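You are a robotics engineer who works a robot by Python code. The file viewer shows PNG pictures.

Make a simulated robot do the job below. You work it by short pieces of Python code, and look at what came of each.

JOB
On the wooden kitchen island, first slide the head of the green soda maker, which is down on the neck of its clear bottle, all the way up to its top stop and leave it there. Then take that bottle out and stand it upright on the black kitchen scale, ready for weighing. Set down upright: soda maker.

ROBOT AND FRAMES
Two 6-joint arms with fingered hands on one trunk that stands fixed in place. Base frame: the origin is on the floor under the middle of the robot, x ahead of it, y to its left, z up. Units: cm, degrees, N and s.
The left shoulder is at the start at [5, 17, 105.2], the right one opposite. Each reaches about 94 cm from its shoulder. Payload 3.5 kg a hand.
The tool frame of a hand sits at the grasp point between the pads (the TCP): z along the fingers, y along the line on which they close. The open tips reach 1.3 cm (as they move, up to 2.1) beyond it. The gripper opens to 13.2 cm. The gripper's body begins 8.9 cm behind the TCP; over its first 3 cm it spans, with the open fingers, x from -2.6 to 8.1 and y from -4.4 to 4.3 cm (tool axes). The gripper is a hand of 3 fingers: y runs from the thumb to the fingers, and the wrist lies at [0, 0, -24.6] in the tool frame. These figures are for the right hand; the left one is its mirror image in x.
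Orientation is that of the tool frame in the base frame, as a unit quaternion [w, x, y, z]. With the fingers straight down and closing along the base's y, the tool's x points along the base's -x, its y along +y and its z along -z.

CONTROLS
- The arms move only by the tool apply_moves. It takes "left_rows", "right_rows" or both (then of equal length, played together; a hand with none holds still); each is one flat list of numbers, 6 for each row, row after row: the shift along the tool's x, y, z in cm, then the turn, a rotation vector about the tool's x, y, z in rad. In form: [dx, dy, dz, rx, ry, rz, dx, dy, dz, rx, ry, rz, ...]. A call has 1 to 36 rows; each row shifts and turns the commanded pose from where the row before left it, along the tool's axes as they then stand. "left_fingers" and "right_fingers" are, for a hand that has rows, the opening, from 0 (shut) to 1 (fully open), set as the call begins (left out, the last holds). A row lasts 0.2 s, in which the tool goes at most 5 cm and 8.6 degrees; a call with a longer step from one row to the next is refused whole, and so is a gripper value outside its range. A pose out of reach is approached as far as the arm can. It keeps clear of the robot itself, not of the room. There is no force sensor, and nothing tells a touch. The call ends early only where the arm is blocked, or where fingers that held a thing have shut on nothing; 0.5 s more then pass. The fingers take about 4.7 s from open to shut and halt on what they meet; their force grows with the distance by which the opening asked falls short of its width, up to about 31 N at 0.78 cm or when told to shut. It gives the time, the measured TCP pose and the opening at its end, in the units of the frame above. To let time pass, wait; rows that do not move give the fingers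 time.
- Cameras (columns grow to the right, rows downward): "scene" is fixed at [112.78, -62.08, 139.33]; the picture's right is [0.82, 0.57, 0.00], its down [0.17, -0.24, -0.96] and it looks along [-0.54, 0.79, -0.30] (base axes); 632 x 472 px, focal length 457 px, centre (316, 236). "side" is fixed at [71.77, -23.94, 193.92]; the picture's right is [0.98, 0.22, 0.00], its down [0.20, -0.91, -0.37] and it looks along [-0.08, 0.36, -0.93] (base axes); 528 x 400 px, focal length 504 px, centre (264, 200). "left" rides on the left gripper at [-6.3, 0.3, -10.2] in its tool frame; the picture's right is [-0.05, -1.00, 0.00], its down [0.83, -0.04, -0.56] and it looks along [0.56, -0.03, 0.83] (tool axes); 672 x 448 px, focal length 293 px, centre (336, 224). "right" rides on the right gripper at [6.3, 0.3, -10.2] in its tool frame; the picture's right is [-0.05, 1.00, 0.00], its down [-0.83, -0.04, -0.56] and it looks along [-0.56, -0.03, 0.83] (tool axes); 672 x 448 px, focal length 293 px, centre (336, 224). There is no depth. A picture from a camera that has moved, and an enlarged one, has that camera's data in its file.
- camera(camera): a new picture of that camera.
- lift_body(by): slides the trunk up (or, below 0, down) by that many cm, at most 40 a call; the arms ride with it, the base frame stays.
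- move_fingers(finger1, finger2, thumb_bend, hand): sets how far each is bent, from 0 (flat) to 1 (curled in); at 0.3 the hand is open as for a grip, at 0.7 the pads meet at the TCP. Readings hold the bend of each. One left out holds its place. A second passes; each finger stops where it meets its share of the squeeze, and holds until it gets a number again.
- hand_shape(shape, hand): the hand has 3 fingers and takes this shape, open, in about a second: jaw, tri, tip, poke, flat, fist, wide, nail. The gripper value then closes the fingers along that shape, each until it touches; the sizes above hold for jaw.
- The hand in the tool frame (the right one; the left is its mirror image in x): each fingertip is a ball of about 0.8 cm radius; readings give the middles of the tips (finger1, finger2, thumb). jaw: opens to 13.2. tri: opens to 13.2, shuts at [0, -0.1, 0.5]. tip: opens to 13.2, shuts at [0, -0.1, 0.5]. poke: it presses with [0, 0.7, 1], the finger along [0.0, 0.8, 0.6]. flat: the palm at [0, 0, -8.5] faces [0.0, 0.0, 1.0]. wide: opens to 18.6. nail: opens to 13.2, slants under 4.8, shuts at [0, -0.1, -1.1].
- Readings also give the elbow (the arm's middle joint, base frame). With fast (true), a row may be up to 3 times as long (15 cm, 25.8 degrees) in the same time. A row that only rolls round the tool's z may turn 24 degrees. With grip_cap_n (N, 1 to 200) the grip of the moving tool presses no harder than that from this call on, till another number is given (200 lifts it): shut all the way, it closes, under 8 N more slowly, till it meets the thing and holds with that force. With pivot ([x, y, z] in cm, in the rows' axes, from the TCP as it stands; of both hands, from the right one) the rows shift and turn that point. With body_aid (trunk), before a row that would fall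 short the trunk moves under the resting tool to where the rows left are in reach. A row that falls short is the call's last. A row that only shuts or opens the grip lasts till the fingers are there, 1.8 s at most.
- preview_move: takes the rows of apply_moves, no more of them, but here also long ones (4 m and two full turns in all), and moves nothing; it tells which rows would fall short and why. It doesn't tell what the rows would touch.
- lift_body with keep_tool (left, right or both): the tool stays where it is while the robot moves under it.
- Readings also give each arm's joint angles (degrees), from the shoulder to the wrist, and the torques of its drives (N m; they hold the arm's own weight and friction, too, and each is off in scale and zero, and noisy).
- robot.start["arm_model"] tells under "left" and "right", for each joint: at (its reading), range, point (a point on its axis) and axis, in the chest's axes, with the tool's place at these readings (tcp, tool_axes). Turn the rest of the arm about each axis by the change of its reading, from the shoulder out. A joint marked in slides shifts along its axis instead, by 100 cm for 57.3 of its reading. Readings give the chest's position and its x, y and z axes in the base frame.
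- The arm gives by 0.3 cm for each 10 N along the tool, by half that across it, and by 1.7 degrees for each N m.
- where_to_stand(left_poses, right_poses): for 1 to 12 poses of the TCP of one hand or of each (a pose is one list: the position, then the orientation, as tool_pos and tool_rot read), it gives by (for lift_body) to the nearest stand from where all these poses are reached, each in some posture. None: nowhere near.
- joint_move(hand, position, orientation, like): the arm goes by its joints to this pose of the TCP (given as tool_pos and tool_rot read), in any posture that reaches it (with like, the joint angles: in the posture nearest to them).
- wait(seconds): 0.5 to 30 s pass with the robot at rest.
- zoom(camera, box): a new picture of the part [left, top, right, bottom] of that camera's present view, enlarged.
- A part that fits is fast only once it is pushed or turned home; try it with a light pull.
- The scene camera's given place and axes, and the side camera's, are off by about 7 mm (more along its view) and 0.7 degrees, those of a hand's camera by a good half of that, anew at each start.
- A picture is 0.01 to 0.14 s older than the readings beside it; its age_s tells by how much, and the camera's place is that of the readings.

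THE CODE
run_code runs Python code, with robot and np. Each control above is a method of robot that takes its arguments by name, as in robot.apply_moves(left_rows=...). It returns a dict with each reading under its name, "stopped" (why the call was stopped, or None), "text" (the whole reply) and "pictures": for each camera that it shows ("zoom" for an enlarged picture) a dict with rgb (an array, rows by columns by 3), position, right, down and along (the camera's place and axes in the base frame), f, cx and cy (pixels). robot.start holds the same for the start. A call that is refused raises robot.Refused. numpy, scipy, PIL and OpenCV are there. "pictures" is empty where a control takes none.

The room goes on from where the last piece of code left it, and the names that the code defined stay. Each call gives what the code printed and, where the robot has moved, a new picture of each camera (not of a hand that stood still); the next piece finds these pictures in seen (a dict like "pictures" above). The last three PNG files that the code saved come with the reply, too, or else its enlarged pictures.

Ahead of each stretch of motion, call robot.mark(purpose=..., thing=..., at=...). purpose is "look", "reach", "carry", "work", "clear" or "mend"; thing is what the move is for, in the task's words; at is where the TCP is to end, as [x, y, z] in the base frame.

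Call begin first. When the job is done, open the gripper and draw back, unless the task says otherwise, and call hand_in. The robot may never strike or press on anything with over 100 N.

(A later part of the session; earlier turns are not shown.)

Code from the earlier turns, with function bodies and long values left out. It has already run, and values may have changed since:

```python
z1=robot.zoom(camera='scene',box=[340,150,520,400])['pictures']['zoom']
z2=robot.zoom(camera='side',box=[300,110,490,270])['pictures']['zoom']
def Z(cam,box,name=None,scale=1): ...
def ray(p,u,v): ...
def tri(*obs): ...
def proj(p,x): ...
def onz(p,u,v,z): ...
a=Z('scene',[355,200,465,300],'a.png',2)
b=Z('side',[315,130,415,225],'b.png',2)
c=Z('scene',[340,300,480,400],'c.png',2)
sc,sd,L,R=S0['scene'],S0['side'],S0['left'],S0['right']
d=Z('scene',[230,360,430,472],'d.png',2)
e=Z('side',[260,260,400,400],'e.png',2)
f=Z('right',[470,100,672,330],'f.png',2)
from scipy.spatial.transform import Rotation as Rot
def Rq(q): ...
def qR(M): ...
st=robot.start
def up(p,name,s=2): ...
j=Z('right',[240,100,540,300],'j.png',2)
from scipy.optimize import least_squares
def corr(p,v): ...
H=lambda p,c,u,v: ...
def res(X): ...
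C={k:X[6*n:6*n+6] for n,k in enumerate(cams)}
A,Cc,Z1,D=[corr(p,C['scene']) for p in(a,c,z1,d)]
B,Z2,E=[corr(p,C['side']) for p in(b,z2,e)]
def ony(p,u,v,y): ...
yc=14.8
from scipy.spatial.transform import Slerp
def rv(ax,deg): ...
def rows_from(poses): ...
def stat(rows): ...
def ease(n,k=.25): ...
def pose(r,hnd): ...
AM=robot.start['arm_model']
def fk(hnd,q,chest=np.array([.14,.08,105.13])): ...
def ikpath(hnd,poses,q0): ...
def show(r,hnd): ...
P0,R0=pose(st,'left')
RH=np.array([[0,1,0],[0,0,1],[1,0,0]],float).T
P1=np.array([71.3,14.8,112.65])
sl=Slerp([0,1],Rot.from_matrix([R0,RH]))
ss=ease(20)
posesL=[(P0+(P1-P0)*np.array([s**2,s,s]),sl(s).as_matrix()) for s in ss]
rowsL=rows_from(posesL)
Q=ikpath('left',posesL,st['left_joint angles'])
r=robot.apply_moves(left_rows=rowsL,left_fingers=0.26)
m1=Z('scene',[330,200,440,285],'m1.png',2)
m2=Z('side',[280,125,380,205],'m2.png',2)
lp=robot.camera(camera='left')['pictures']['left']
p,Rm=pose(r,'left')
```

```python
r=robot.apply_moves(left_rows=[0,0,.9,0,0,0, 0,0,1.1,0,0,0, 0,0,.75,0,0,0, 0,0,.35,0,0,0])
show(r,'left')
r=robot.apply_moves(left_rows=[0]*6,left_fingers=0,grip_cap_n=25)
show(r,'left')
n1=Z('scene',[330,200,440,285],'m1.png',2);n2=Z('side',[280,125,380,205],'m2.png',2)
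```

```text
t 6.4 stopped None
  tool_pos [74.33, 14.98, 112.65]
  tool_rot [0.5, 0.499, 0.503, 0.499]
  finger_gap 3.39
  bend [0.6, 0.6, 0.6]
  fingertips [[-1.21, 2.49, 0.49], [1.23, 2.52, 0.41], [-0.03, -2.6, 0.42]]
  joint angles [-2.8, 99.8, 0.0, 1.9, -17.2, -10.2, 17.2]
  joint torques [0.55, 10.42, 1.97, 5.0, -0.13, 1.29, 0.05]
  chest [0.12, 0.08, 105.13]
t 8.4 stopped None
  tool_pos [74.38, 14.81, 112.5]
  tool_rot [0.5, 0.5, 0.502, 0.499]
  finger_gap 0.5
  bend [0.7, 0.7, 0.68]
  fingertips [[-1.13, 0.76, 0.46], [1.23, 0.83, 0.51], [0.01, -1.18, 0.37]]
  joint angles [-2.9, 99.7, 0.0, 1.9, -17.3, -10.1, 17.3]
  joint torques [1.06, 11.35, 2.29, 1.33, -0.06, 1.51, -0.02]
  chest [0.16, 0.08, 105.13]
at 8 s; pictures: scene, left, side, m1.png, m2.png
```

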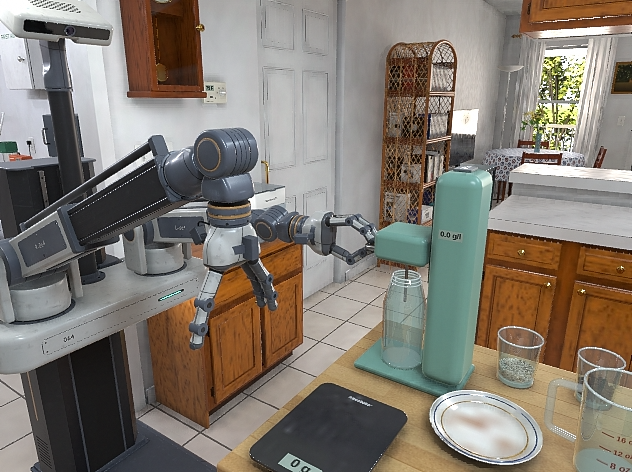

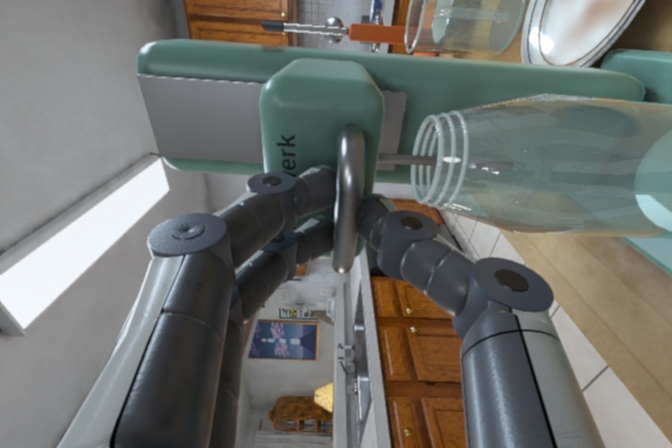

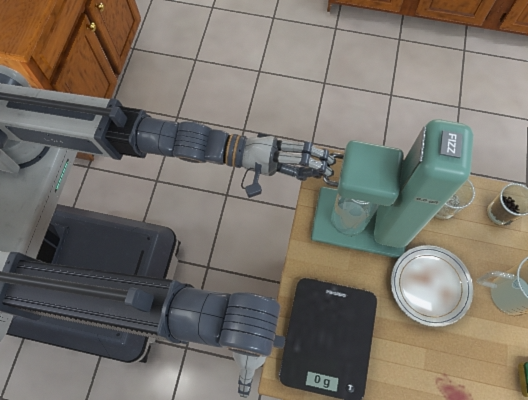

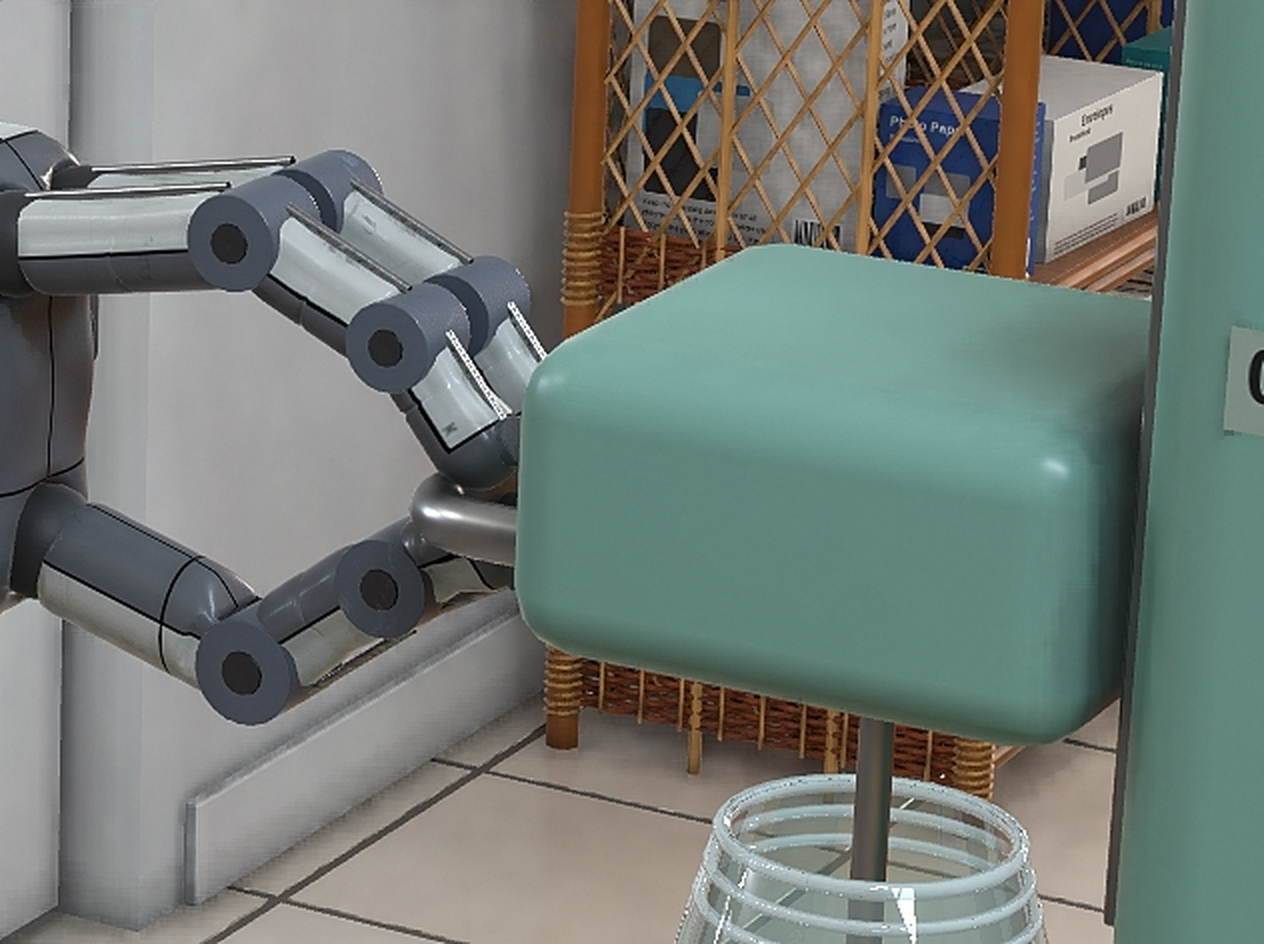

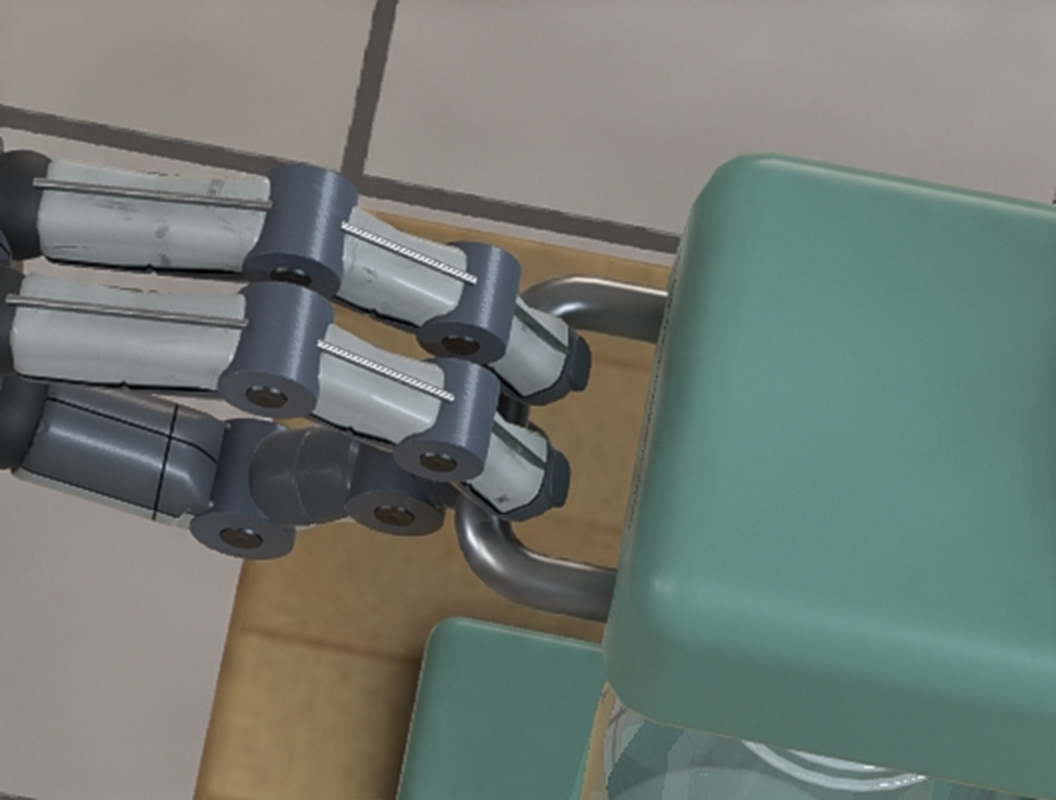

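```python
import cv2
BOX=[350,155,510,315]
ref=Z('scene',BOX); refb=Z('scene',[340,300,480,400])
def gray(p): return cv2.cvtColor(p['rgb'],cv2.COLOR_RGB2GRAY).astype(np.float32)
def match(p0,p1,c,hw,hh,sr=(12,12),off=(0,0)):
    u,v=int(round(c[0])),int(round(c[1]));T=gray(p0)[v-hh:v+hh,u-hw:u+hw]
    u0=max(0,u+off[0]-hw-sr[0]);v0=max(0,v+off[1]-hh-sr[1])
    I=gray(p1)[v0:v+off[1]+hh+sr[1],u0:u+off[0]+hw+sr[0]]
    M=cv2.matchTemplate(I,T,cv2.TM_CCOEFF_NORMED);_,mx,_,(x,y)=cv2.minMaxLoc(M)
    sp=lambda a,b,c:0.5*(a-c)/(a-2*b+c)
    dx=sp(*M[y,x-1:x+2]) if 0<x<M.shape[1]-1 else 0;dy=sp(*M[y-1:y+2,x]) if 0<y<M.shape[0]-1 else 0
    return np.array([u0+x+dx+hw-u,v0+y+dy+hh-v]),round(mx,2)
refc=corr(ref,C['scene'])
def check(guess):
    p=Z('scene',BOX,'m1.png',2);pb=Z('scene',[340,300,480,400],'m2.png',2)
    print('label px shift',match(ref,p,proj(refc,[91.2,9.8,118.1]),36,18),'base corner',match(refb,pb,(70,300),25,25))
    hp=np.array([86.27,10.83,115.98]);c0=proj(refc,hp);off=(proj(refc,hp+[0,0,guess])-c0).round().astype(int)
    s,mx=match(ref,p,c0,8,8,(8,18),off);print('head',ony(refc,*(c0+s),10.83)-hp,mx)
    return p
robot.mark(purpose='work',thing='head of the soda maker',at=[74.4,14.8,121])
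rows=[]
for dz in np.diff(ease(10))*6.5: rows+=[0,float(dz),0,0,0,0]
r=robot.apply_moves(left_rows=rows);show(r,'left');p=check(6.3)
```

```text
t 10.7 stopped None
  tool_pos [74.48, 14.8, 119.08]
  tool_rot [0.499, 0.5, 0.501, 0.499]
  finger_gap 0.5
  bend [0.71, 0.71, 0.67]
  fingertips [[-1.24, 0.7, 0.4], [1.33, 0.73, 0.4], [0.06, -1.3, 0.45]]
  joint angles [-2.9, 107.7, 0.0, 2.8, -9.8, -18.0, 9.3]
  joint torques [0.81, 15.28, 2.41, 8.61, -0.12, 3.72, -0.02]
  chest [0.27, -0.04, 105.06]
label px shift (array([-0.02, -0.01], dtype=float32), 1.0) base corner (array([-0.01, -0.01], dtype=float32), 1.0)
head [0.01 0.   6.36] 0.98
at 11 s; pictures: scene, left, side, m1.png, m2.png
```

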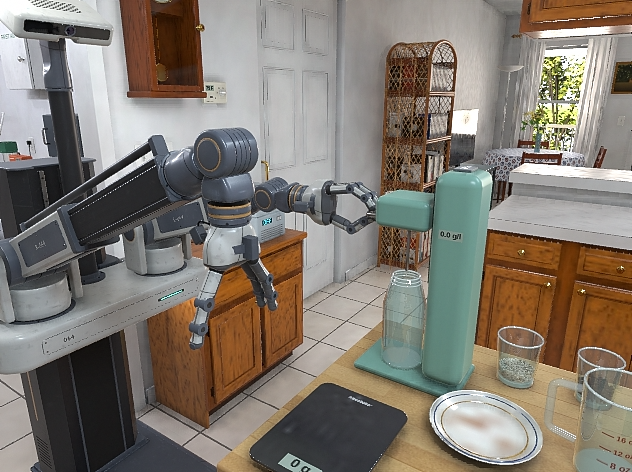

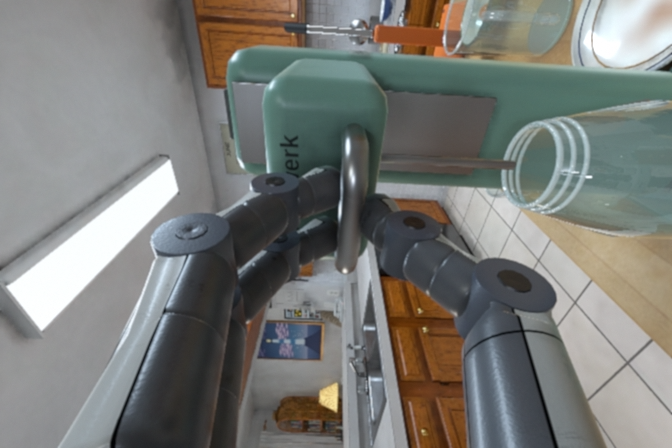

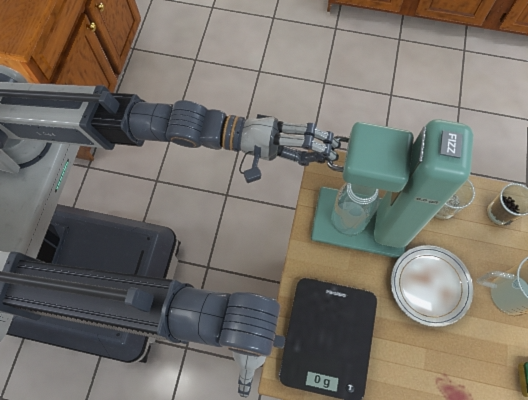

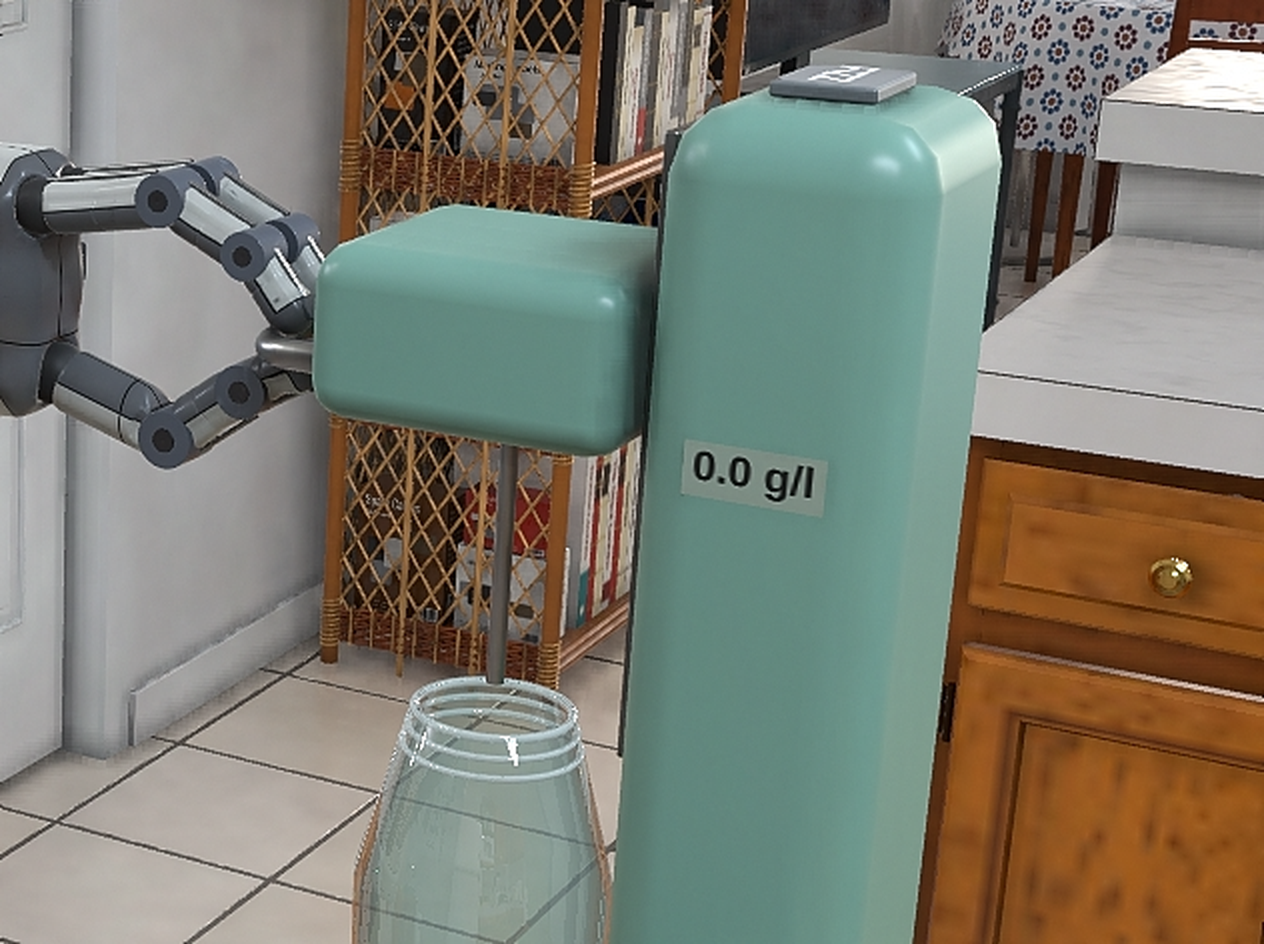

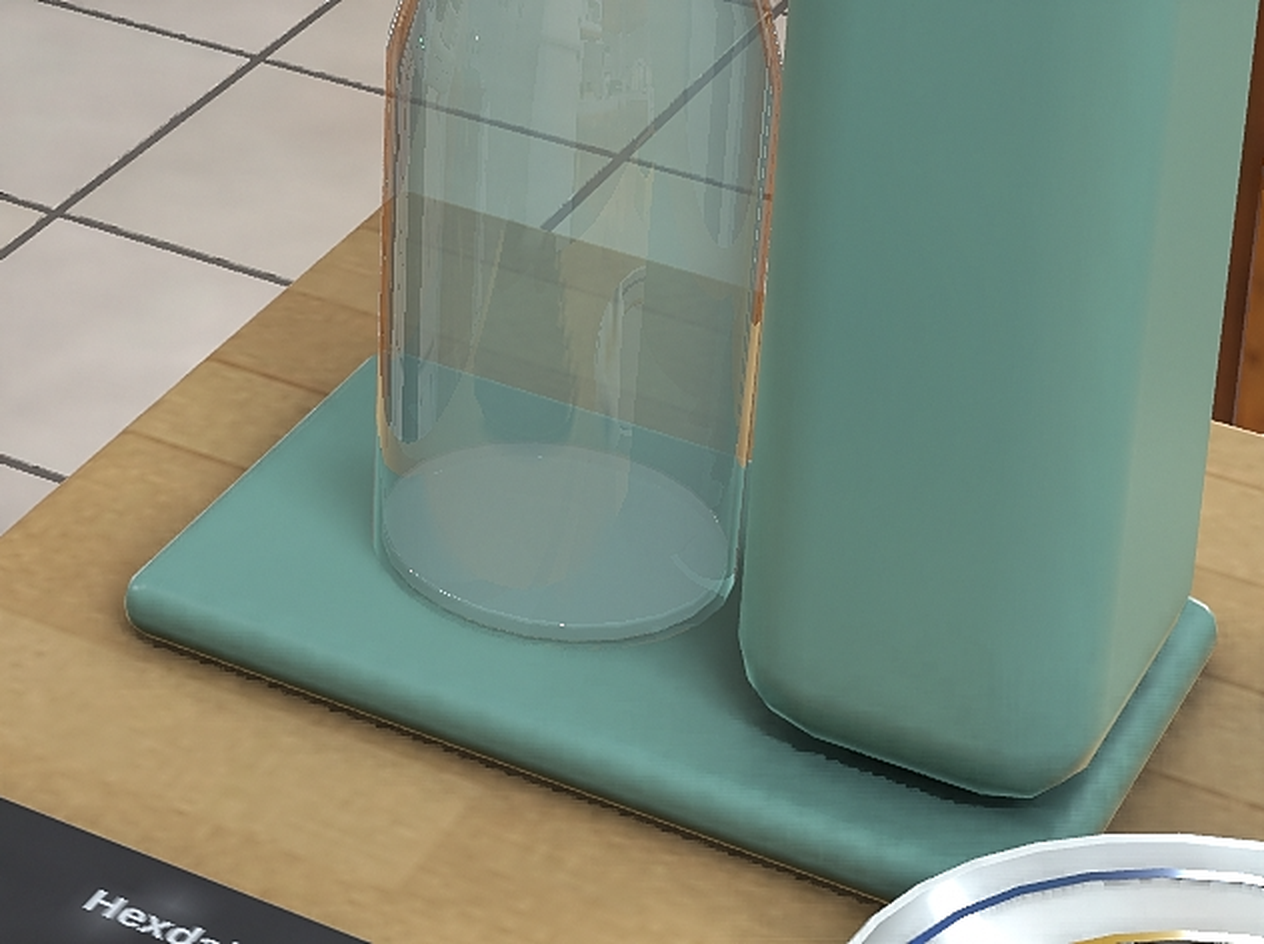

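```python
def meas(guess):
    p=Z('scene',BOX,'m1.png',2);pb=Z('scene',[340,300,480,400],'m2.png',2)
    lab=match(ref,p,proj(refc,[91.2,9.8,118.1]),36,18)[0];bc=match(refb,pb,(70,300),25,25)[0]
    hp=np.array([86.27,10.83,115.98]);c0=proj(refc,hp);off=(proj(refc,hp+[0,0,guess])-c0).round().astype(int)
    s,mx=match(ref,p,c0,8,8,(8,18),off)
    return lab,bc,(ony(refc,*(c0+s),10.83)-hp)[2],mx
hz=6.36
for dz in [1.0,0.7,0.6,0.6,0.6,0.6]:
    r=robot.apply_moves(left_rows=[0,dz/2,0,0,0,0]*2)
    lab,bc,h2,mx=meas(hz+dz)
    print(dz,r['left_tool_pos'],r['left_joint torques'],r['left_fingertips'][2],'lab',lab,'base',bc,'head',round(h2,2),mx,r['stopped'])
    lag=dz-(h2-hz);hz=h2
    if r['stopped'] or lag>.2 or np.abs(lab).max()>.5 or np.abs(bc).max()>.5 or r['left_joint torques'][5]>4.5:break
```

```text
1.0 [74.5, 14.89, 120.27] [1.12, 15.66, 2.19, 8.33, -0.25, 3.5, -0.03] [0.06, -1.3, 0.45] lab [-0.02 -0.01] base [-0.02 -0.01] head 7.43 0.96 None
0.7 [74.42, 14.81, 121.05] [0.67, 15.06, 1.88, 10.53, -0.16, 3.62, 0.0] [0.06, -1.3, 0.45] lab [-0.03 -0.01] base [-0.02 -0.02] head 8.08 0.95 None
0.6 [74.36, 14.88, 121.48] [1.25, 15.13, 1.99, 9.6, -0.24, 3.56, -0.03] [0.06, -1.3, 0.45] lab [-0.03 -0.01] base [-0.02 -0.02] head 8.68 0.97 None
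0.6 [74.48, 14.76, 122.13] [-0.09, 15.64, 2.5, 10.17, -0.15, 3.52, 0.01] [0.06, -1.3, 0.45] lab [-0.04 -0.01] base [-0.03 -0.02] head 9.22 0.93 None
0.6 [74.49, 14.87, 122.76] [0.2, 15.31, 1.95, 11.45, -0.05, 3.55, -0.05] [0.06, -1.3, 0.45] lab [-0.04 -0.01] base [-0.03 -0.02] head 9.89 0.77 None
0.6 [74.58, 14.81, 123.0] [0.81, 19.18, 2.34, 11.73, -0.26, 5.57, 0.06] [0.03, -1.47, 0.46] lab [2.82 0.08] base [-0.12 -1.9 ] head 10.06 0.74 None
at 15 s; pictures: scene, left, side, m1.png, m2.png
```

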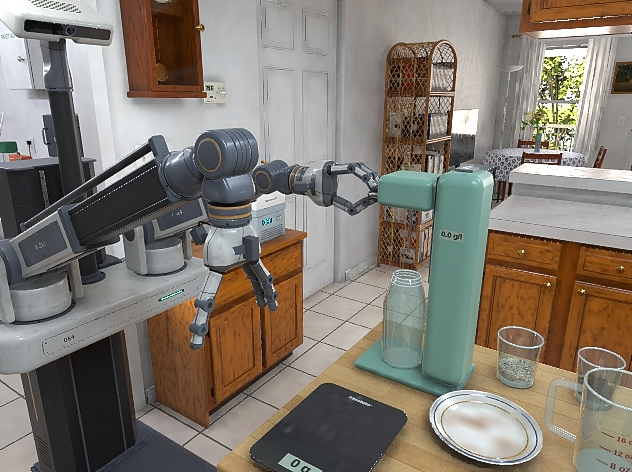

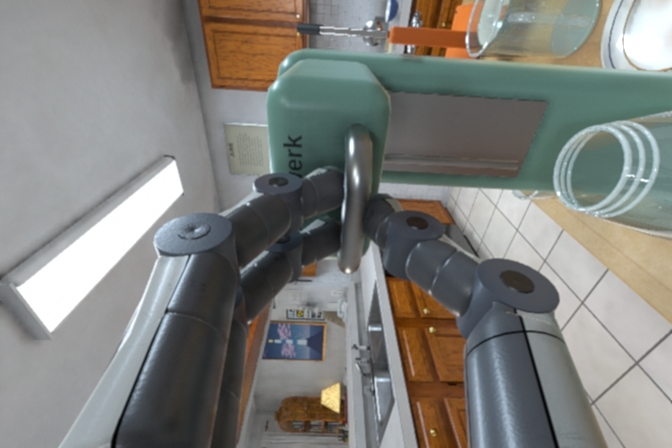

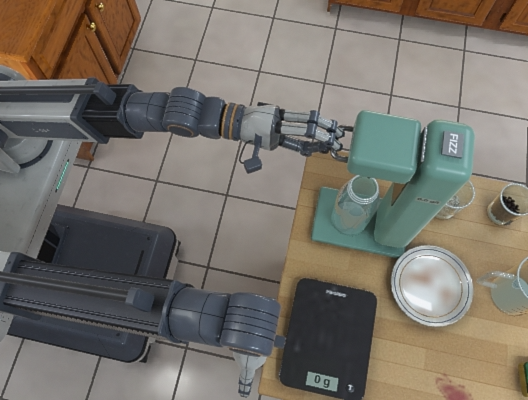

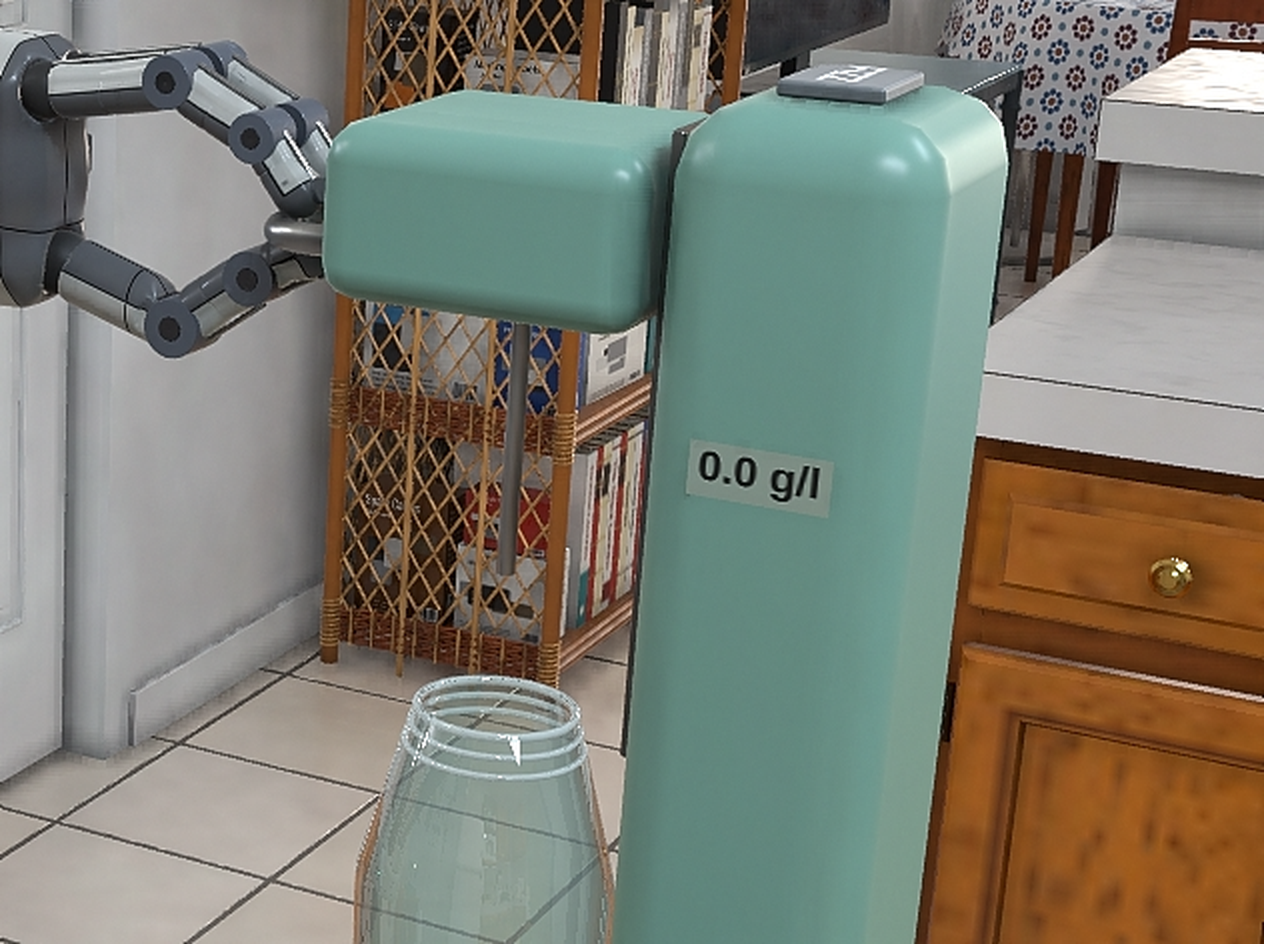

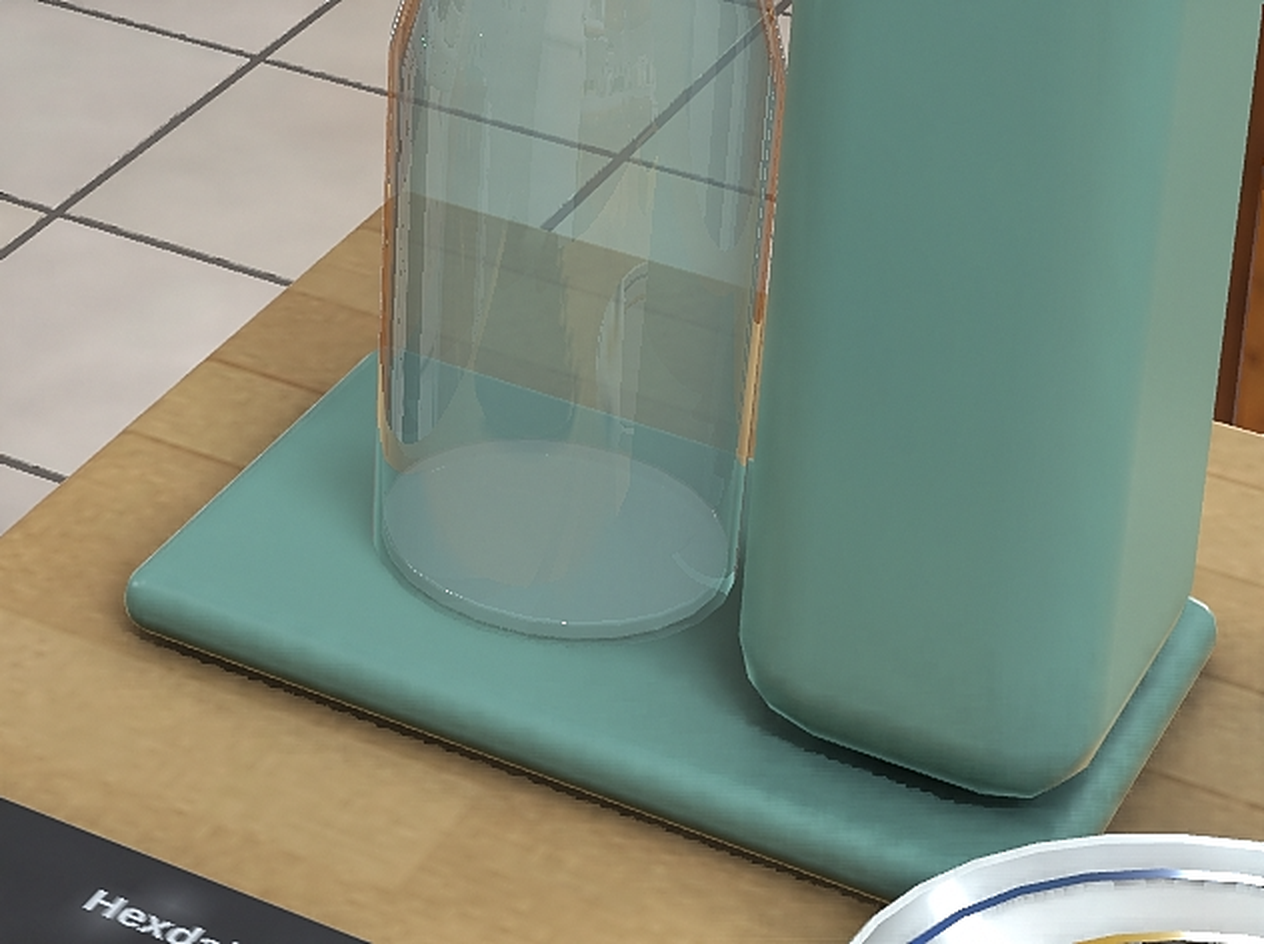

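```python
top=Z('scene',BOX)
robot.mark(purpose='clear',thing='head of the soda maker',at=[66,22,127])
r=robot.apply_moves(left_rows=[0]*6,left_fingers=0.3);show(r,'left')
print(meas(10))
now=Z('scene',BOX)
print('nozzle tip shift vs held',match(top,now,(253,284),10,10,(6,6)),'head corner',match(top,now,(170,140),14,14,(8,8)))
```

```text
t 16.5 stopped None
  tool_pos [74.27, 14.82, 123.36]
  tool_rot [0.5, 0.5, 0.499, 0.501]
  finger_gap 3.99
  bend [0.58, 0.58, 0.57]
  fingertips [[-1.21, 2.78, 0.43], [1.24, 2.66, 0.48], [0.03, -2.98, 0.46]]
  joint angles [-2.9, 112.2, 0.0, 3.6, -7.9, -22.3, 7.2]
  joint torques [0.26, 10.16, 2.26, 10.91, -0.11, 1.35, 0.08]
  chest [0.08, -0.04, 105.14]
(array([-0.1 , -0.01], dtype=float32), array([-0.23,  0.08], dtype=float32), np.float64(10.0), 0.74)
nozzle tip shift vs held (array([-0.41, -0.03], dtype=float32), 0.69) head corner (array([-2.23,  3.02], dtype=float32), 0.49)
at 17 s; pictures: scene, left, side, m1.png, m2.png
```

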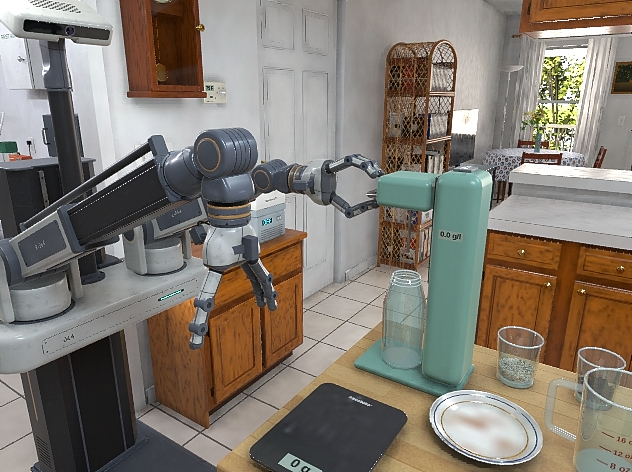

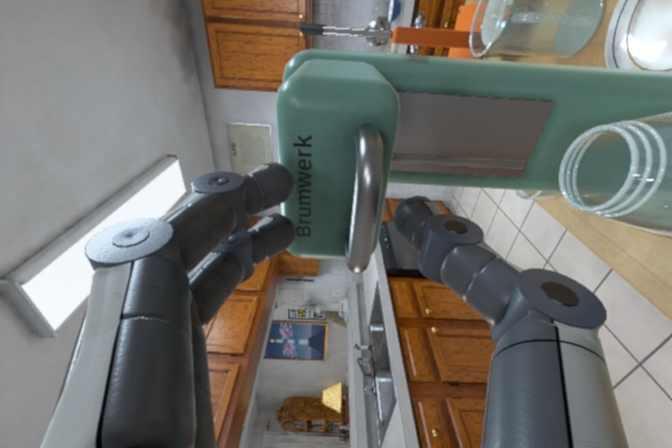

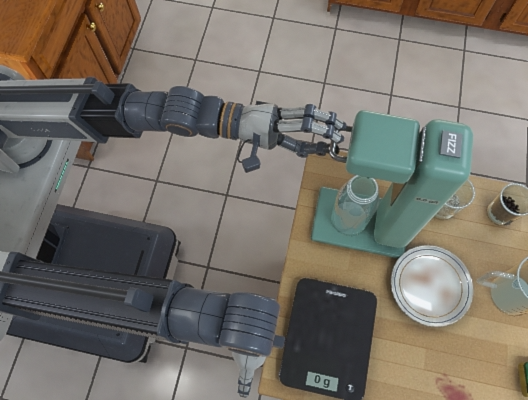

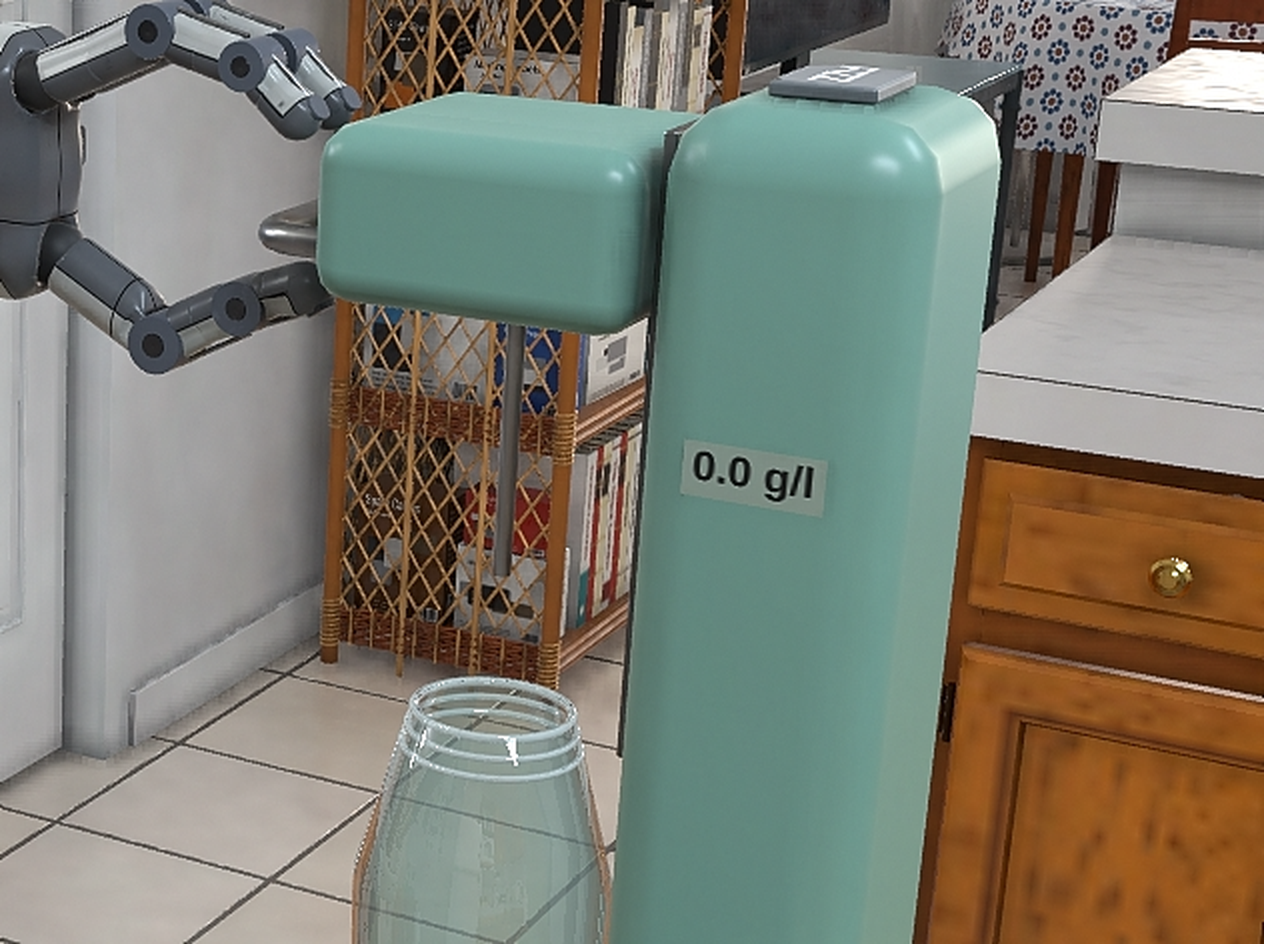

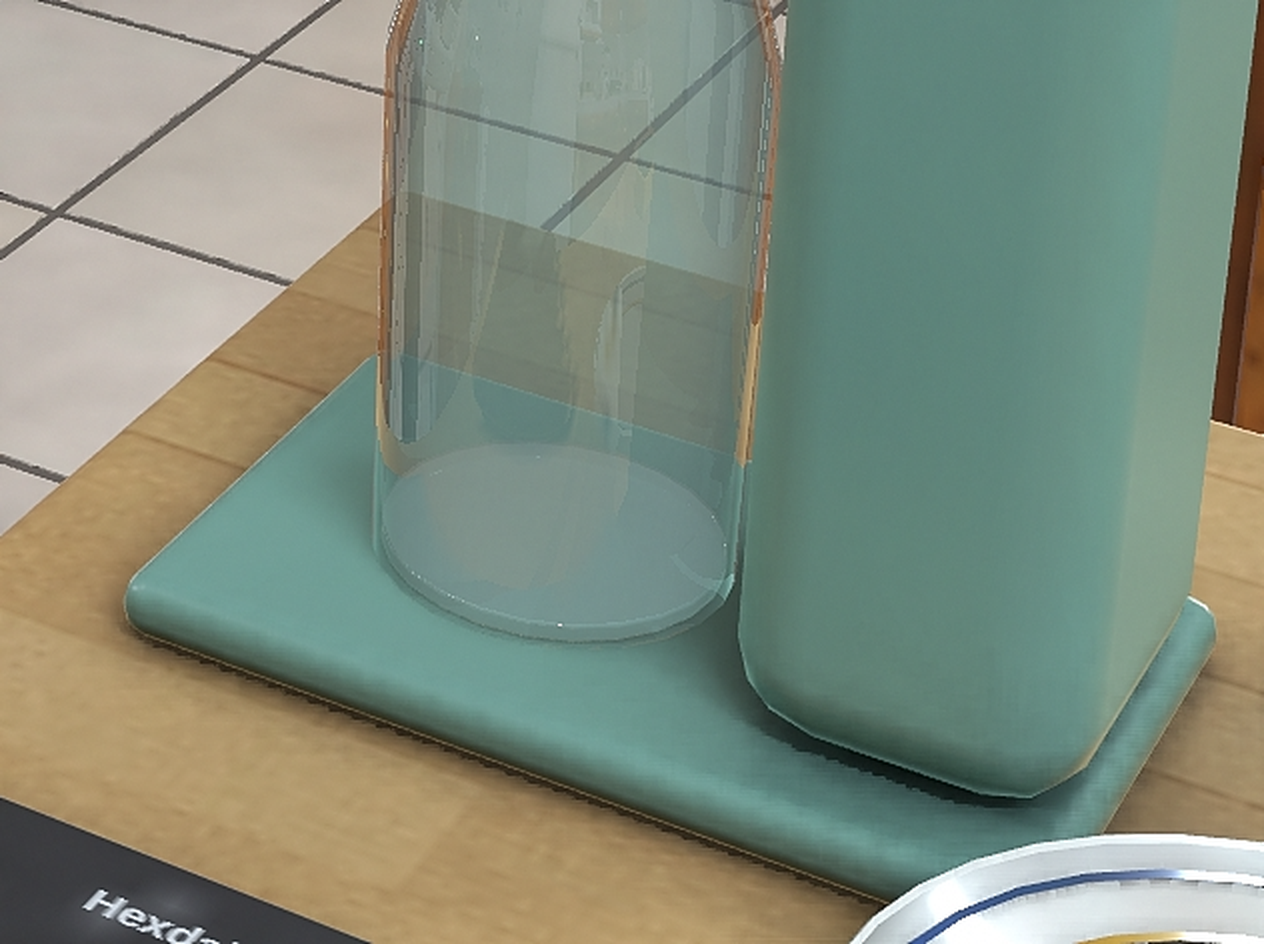

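```python
def bez(P,s):
    P=[np.array(p,float) for p in P]
    while len(P)>1:P=[a*(1-s)+b*s for a,b in zip(P[:-1],P[1:])]
    return P[0]
p0=np.array([74.4,14.8,123.25])
rows=rows_from([(bez([p0,[66.5,14.8,123.25],[66,22,127]],s),RH) for s in ease(8)])
pv=robot.preview_move(left_rows=rows)['text'];print(pv)
if pv.startswith('every row'):
    r=robot.apply_moves(left_rows=rows);show(r,'left')
RB=np.array([[0,0,1],[0,-1,0],[1,0,0]],float).T
PG=np.array([73.5,14.8,97.5])
for q0 in([-35,80,0,5,100,-35,0],[-35,80,0,5,-100,-35,0]):
    print(ikpath('right',[(PG,RB),(np.array([82.3,14.8,97.5]),RB),(np.array([82,-10,98.2]),RB)],q0))
show(r,'right')
```

```text
left hand would fall short: row 6 (row 6: joint 3 at its end (1 is at the shoulder); short by 2.2 cm and 0.0 degrees; another posture of the arm reaches the last pose; with body_aid the robot looks for a place from which the rows are in reach)
left fingertips at the last pose, as now bent (base frame): [[66.4, 20.8, 129.8], [66.4, 23.2, 129.8], [66.3, 22.0, 124.1]]
[[-35.88  81.84   0.     7.27  79.02  36.66  13.65]
 [-31.07  82.79   0.    11.44  78.37  31.8   13.65]
 [ -7.53  82.37   0.     6.47  45.16  10.65  45.35]]
[[ -35.88   81.84   -0.      7.27 -100.99  -36.66 -166.35]
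 [ -31.07   82.79   -0.     11.44 -101.63  -31.79 -166.35]
 [  -7.53   82.37   -0.      6.47 -134.85  -10.65 -134.65]]
t 16.5 stopped None
  tool_pos [68.28, -17.09, 107.85]
  tool_rot [-0.001, -0.001, 1.0, -0.001]
  finger_gap 13.18
  bend [0.3, 0.3, 0.3]
  fingertips [[1.23, 7.46, 0.52], [-1.22, 7.44, 0.5], [-0.03, -7.53, 0.32]]
  joint angles [0.0, 113.5, 0.0, 15.4, 0.0, -113.5, -90.0]
  joint torques [1.09, 14.52, 0.9, 9.4, 0.1, -0.09, 0.07]
  chest [0.08, -0.04, 105.14]
at 17 s; pictures: scene, side
```

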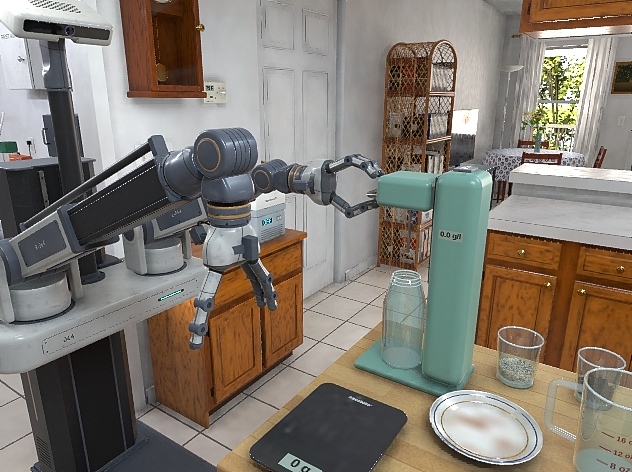

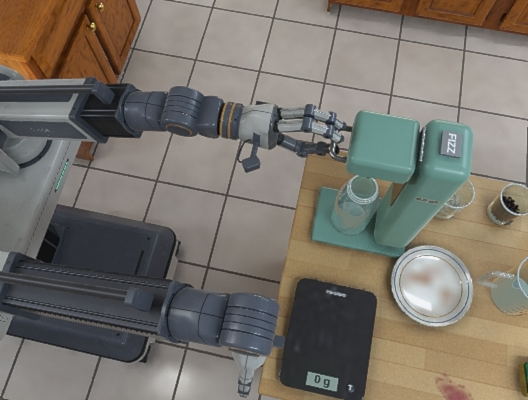

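```python
ps=[(bez([p0,[68.5,14.8,123.25],[67,22,129]],s),RH) for s in ease(8)]
print(ikpath('left',ps,r['left_joint angles'])[:,3])
rows=rows_from(ps)
pv=robot.preview_move(left_rows=rows)['text'];print(pv)
if pv.startswith('every row'):
    robot.mark(purpose='clear',thing='head of the soda maker',at=[67,22,129])
    r=robot.apply_moves(left_rows=rows);show(r,'left')
RG=rv([0,0,1],8)@RB
BC=np.array([82.13,14.8,97.5])
PG=BC-8*RG[:,2]
P0r,R0r=pose(r,'right')
qa=ikpath('right',[(P0r,R0r)],r['right_joint angles'])[0]
qb=ikpath('right',[(PG,RG)],[-35,80,0,5,-100,-35,-160])[0];print(qa,qb)
dense=[fk('right',qa+(qb-qa)*s) for s in np.linspace(0,1,21)]
ang=np.cumsum([0]+[np.degrees(Rot.from_matrix(a[1].T@b[1]).magnitude()) for a,b in zip(dense[:-1],dense[1:])])
for (p,Rm),an in zip(dense,ang):print(p,round(an),'wrist',p-24.6*Rm[:,2],'f',p+Rm@[0,8.2,.5],'th',p+Rm@[0,-8.4,.5])
```

```text
[3.61 3.36 2.67 1.92 1.4  1.13 1.14 1.35 1.46]
every row is in reach
left fingertips at the last pose, as now bent (base frame): [[67.4, 20.8, 131.8], [67.4, 23.2, 131.8], [67.3, 22.0, 126.1]]
t 18.6 stopped None
  tool_pos [66.81, 22.01, 128.97]
  tool_rot [0.5, 0.5, 0.5, 0.5]
  finger_gap 3.94
  bend [0.58, 0.58, 0.58]
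  fingertips [[-1.21, 2.78, 0.43], [1.24, 2.66, 0.48], [0.0, -2.9, 0.39]]
  joint angles [7.7, 122.7, 0.0, 1.4, 13.9, -33.4, -11.7]
  joint torques [0.89, 8.79, 1.87, 14.97, 0.16, 1.43, -0.07]
  chest [0.07, -0.04, 105.13]
[  -0.03  113.22   -0.     15.46   -0.12 -113.41  -90.14] [ -31.25   81.57    0.      6.29 -108.68  -24.62 -159.57]
[ 68.32 -16.94 107.86] 0 wrist [ 68.37 -16.89 132.46] f [ 68.3   -8.74 107.34] th [ 68.34 -25.34 107.38]
[ 69.53 -17.39 105.93] 7 wrist [ 68.33 -15.17 130.4 ] f [ 69.11  -9.28 104.68] th [ 70.01 -25.78 106.22]
[ 70.68 -17.86 104.3 ] 14 wrist [ 68.18 -13.45 128.37] f [ 69.82  -9.95 102.25] th [ 71.66 -26.14 105.4 ]
[ 71.78 -18.29 102.96] 21 wrist [ 67.92 -11.74 126.36] f [ 70.46 -10.71 100.1 ] th [ 73.29 -26.33 104.94]
[ 72.84 -18.64 101.94] 29 wrist [ 67.56 -10.06 124.38] f [ 71.06 -11.52  98.25] th [ 74.88 -26.29 104.79]
[ 73.87 -18.84 101.21] 37 wrist [ 67.09  -8.39 122.42] f [ 71.63 -12.33  96.71] th [ 76.44 -25.93 104.94]
[ 74.87 -18.83 100.75] 45 wrist [ 66.51  -6.76 120.49] f [ 72.2 -13.1  95.5] th [ 77.94 -25.19 105.32]
[ 75.83 -18.56 100.55] 54 wrist [ 65.84  -5.16 118.6 ] f [ 72.78 -13.77  94.62] th [ 79.37 -24.02 105.88]
[ 76.75 -17.99 100.56] 63 wrist [ 65.07  -3.61 116.74] f [ 73.37 -14.28  94.06] th [ 80.69 -22.39 106.56]
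[ 77.6  -17.08 100.73] 73 wrist [ 64.2   -2.1  114.91] f [ 73.99 -14.57  93.8 ] th [ 81.86 -20.27 107.25]
[ 78.37 -15.8  101.01] 82 wrist [ 63.25  -0.64 113.12] f [ 74.62 -14.6   93.81] th [ 82.83 -17.66 107.9 ]
[ 79.02 -14.14 101.35] 92 wrist [ 62.21   0.76 111.37] f [ 75.26 -14.31  94.05] th [ 83.57 -14.58 108.41]
[ 79.53 -12.1  101.67] 102 wrist [ 61.1    2.11 109.65] f [ 75.87 -13.67  94.48] th [ 84.03 -11.08 108.71]
[ 79.85  -9.68 101.93] 112 wrist [ 59.9    3.38 107.98] f [ 76.45 -12.63  95.05] th [ 84.15  -7.2  108.73]
[ 79.95  -6.92 102.06] 123 wrist [ 58.64   4.59 106.35] f [ 76.95 -11.17  95.7 ] th [ 83.9   -3.04 108.39]
[ 79.79  -3.86 102.  ] 133 wrist [ 57.31   5.73 104.76] f [77.32 -9.3  96.36] th [ 83.24   1.32 107.66]
[ 79.35  -0.55 101.7 ] 144 wrist [ 55.92   6.8  103.21] f [77.54 -7.01 96.96] th [ 82.16   5.77 106.5 ]
[ 78.58   2.94 101.13] 155 wrist [ 54.47   7.79 101.72] f [77.54 -4.32 97.43] th [ 80.64  10.19 104.89]
[ 77.48   6.54 100.25] 166 wrist [ 52.97   8.69 100.26] f [77.29 -1.27 97.72] th [ 78.68  14.45 102.84]
[76.02 10.15 99.04] 177 wrist [51.43  9.52 98.86] f [76.74  2.07 97.76] th [ 76.3   18.46 100.37]
[74.21 13.69 97.5 ] 188 wrist [49.85 10.26 97.5 ] f [75.84  5.64 97.5 ] th [73.53 22.07 97.5 ]
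at 19 s; pictures: scene, left, side
```

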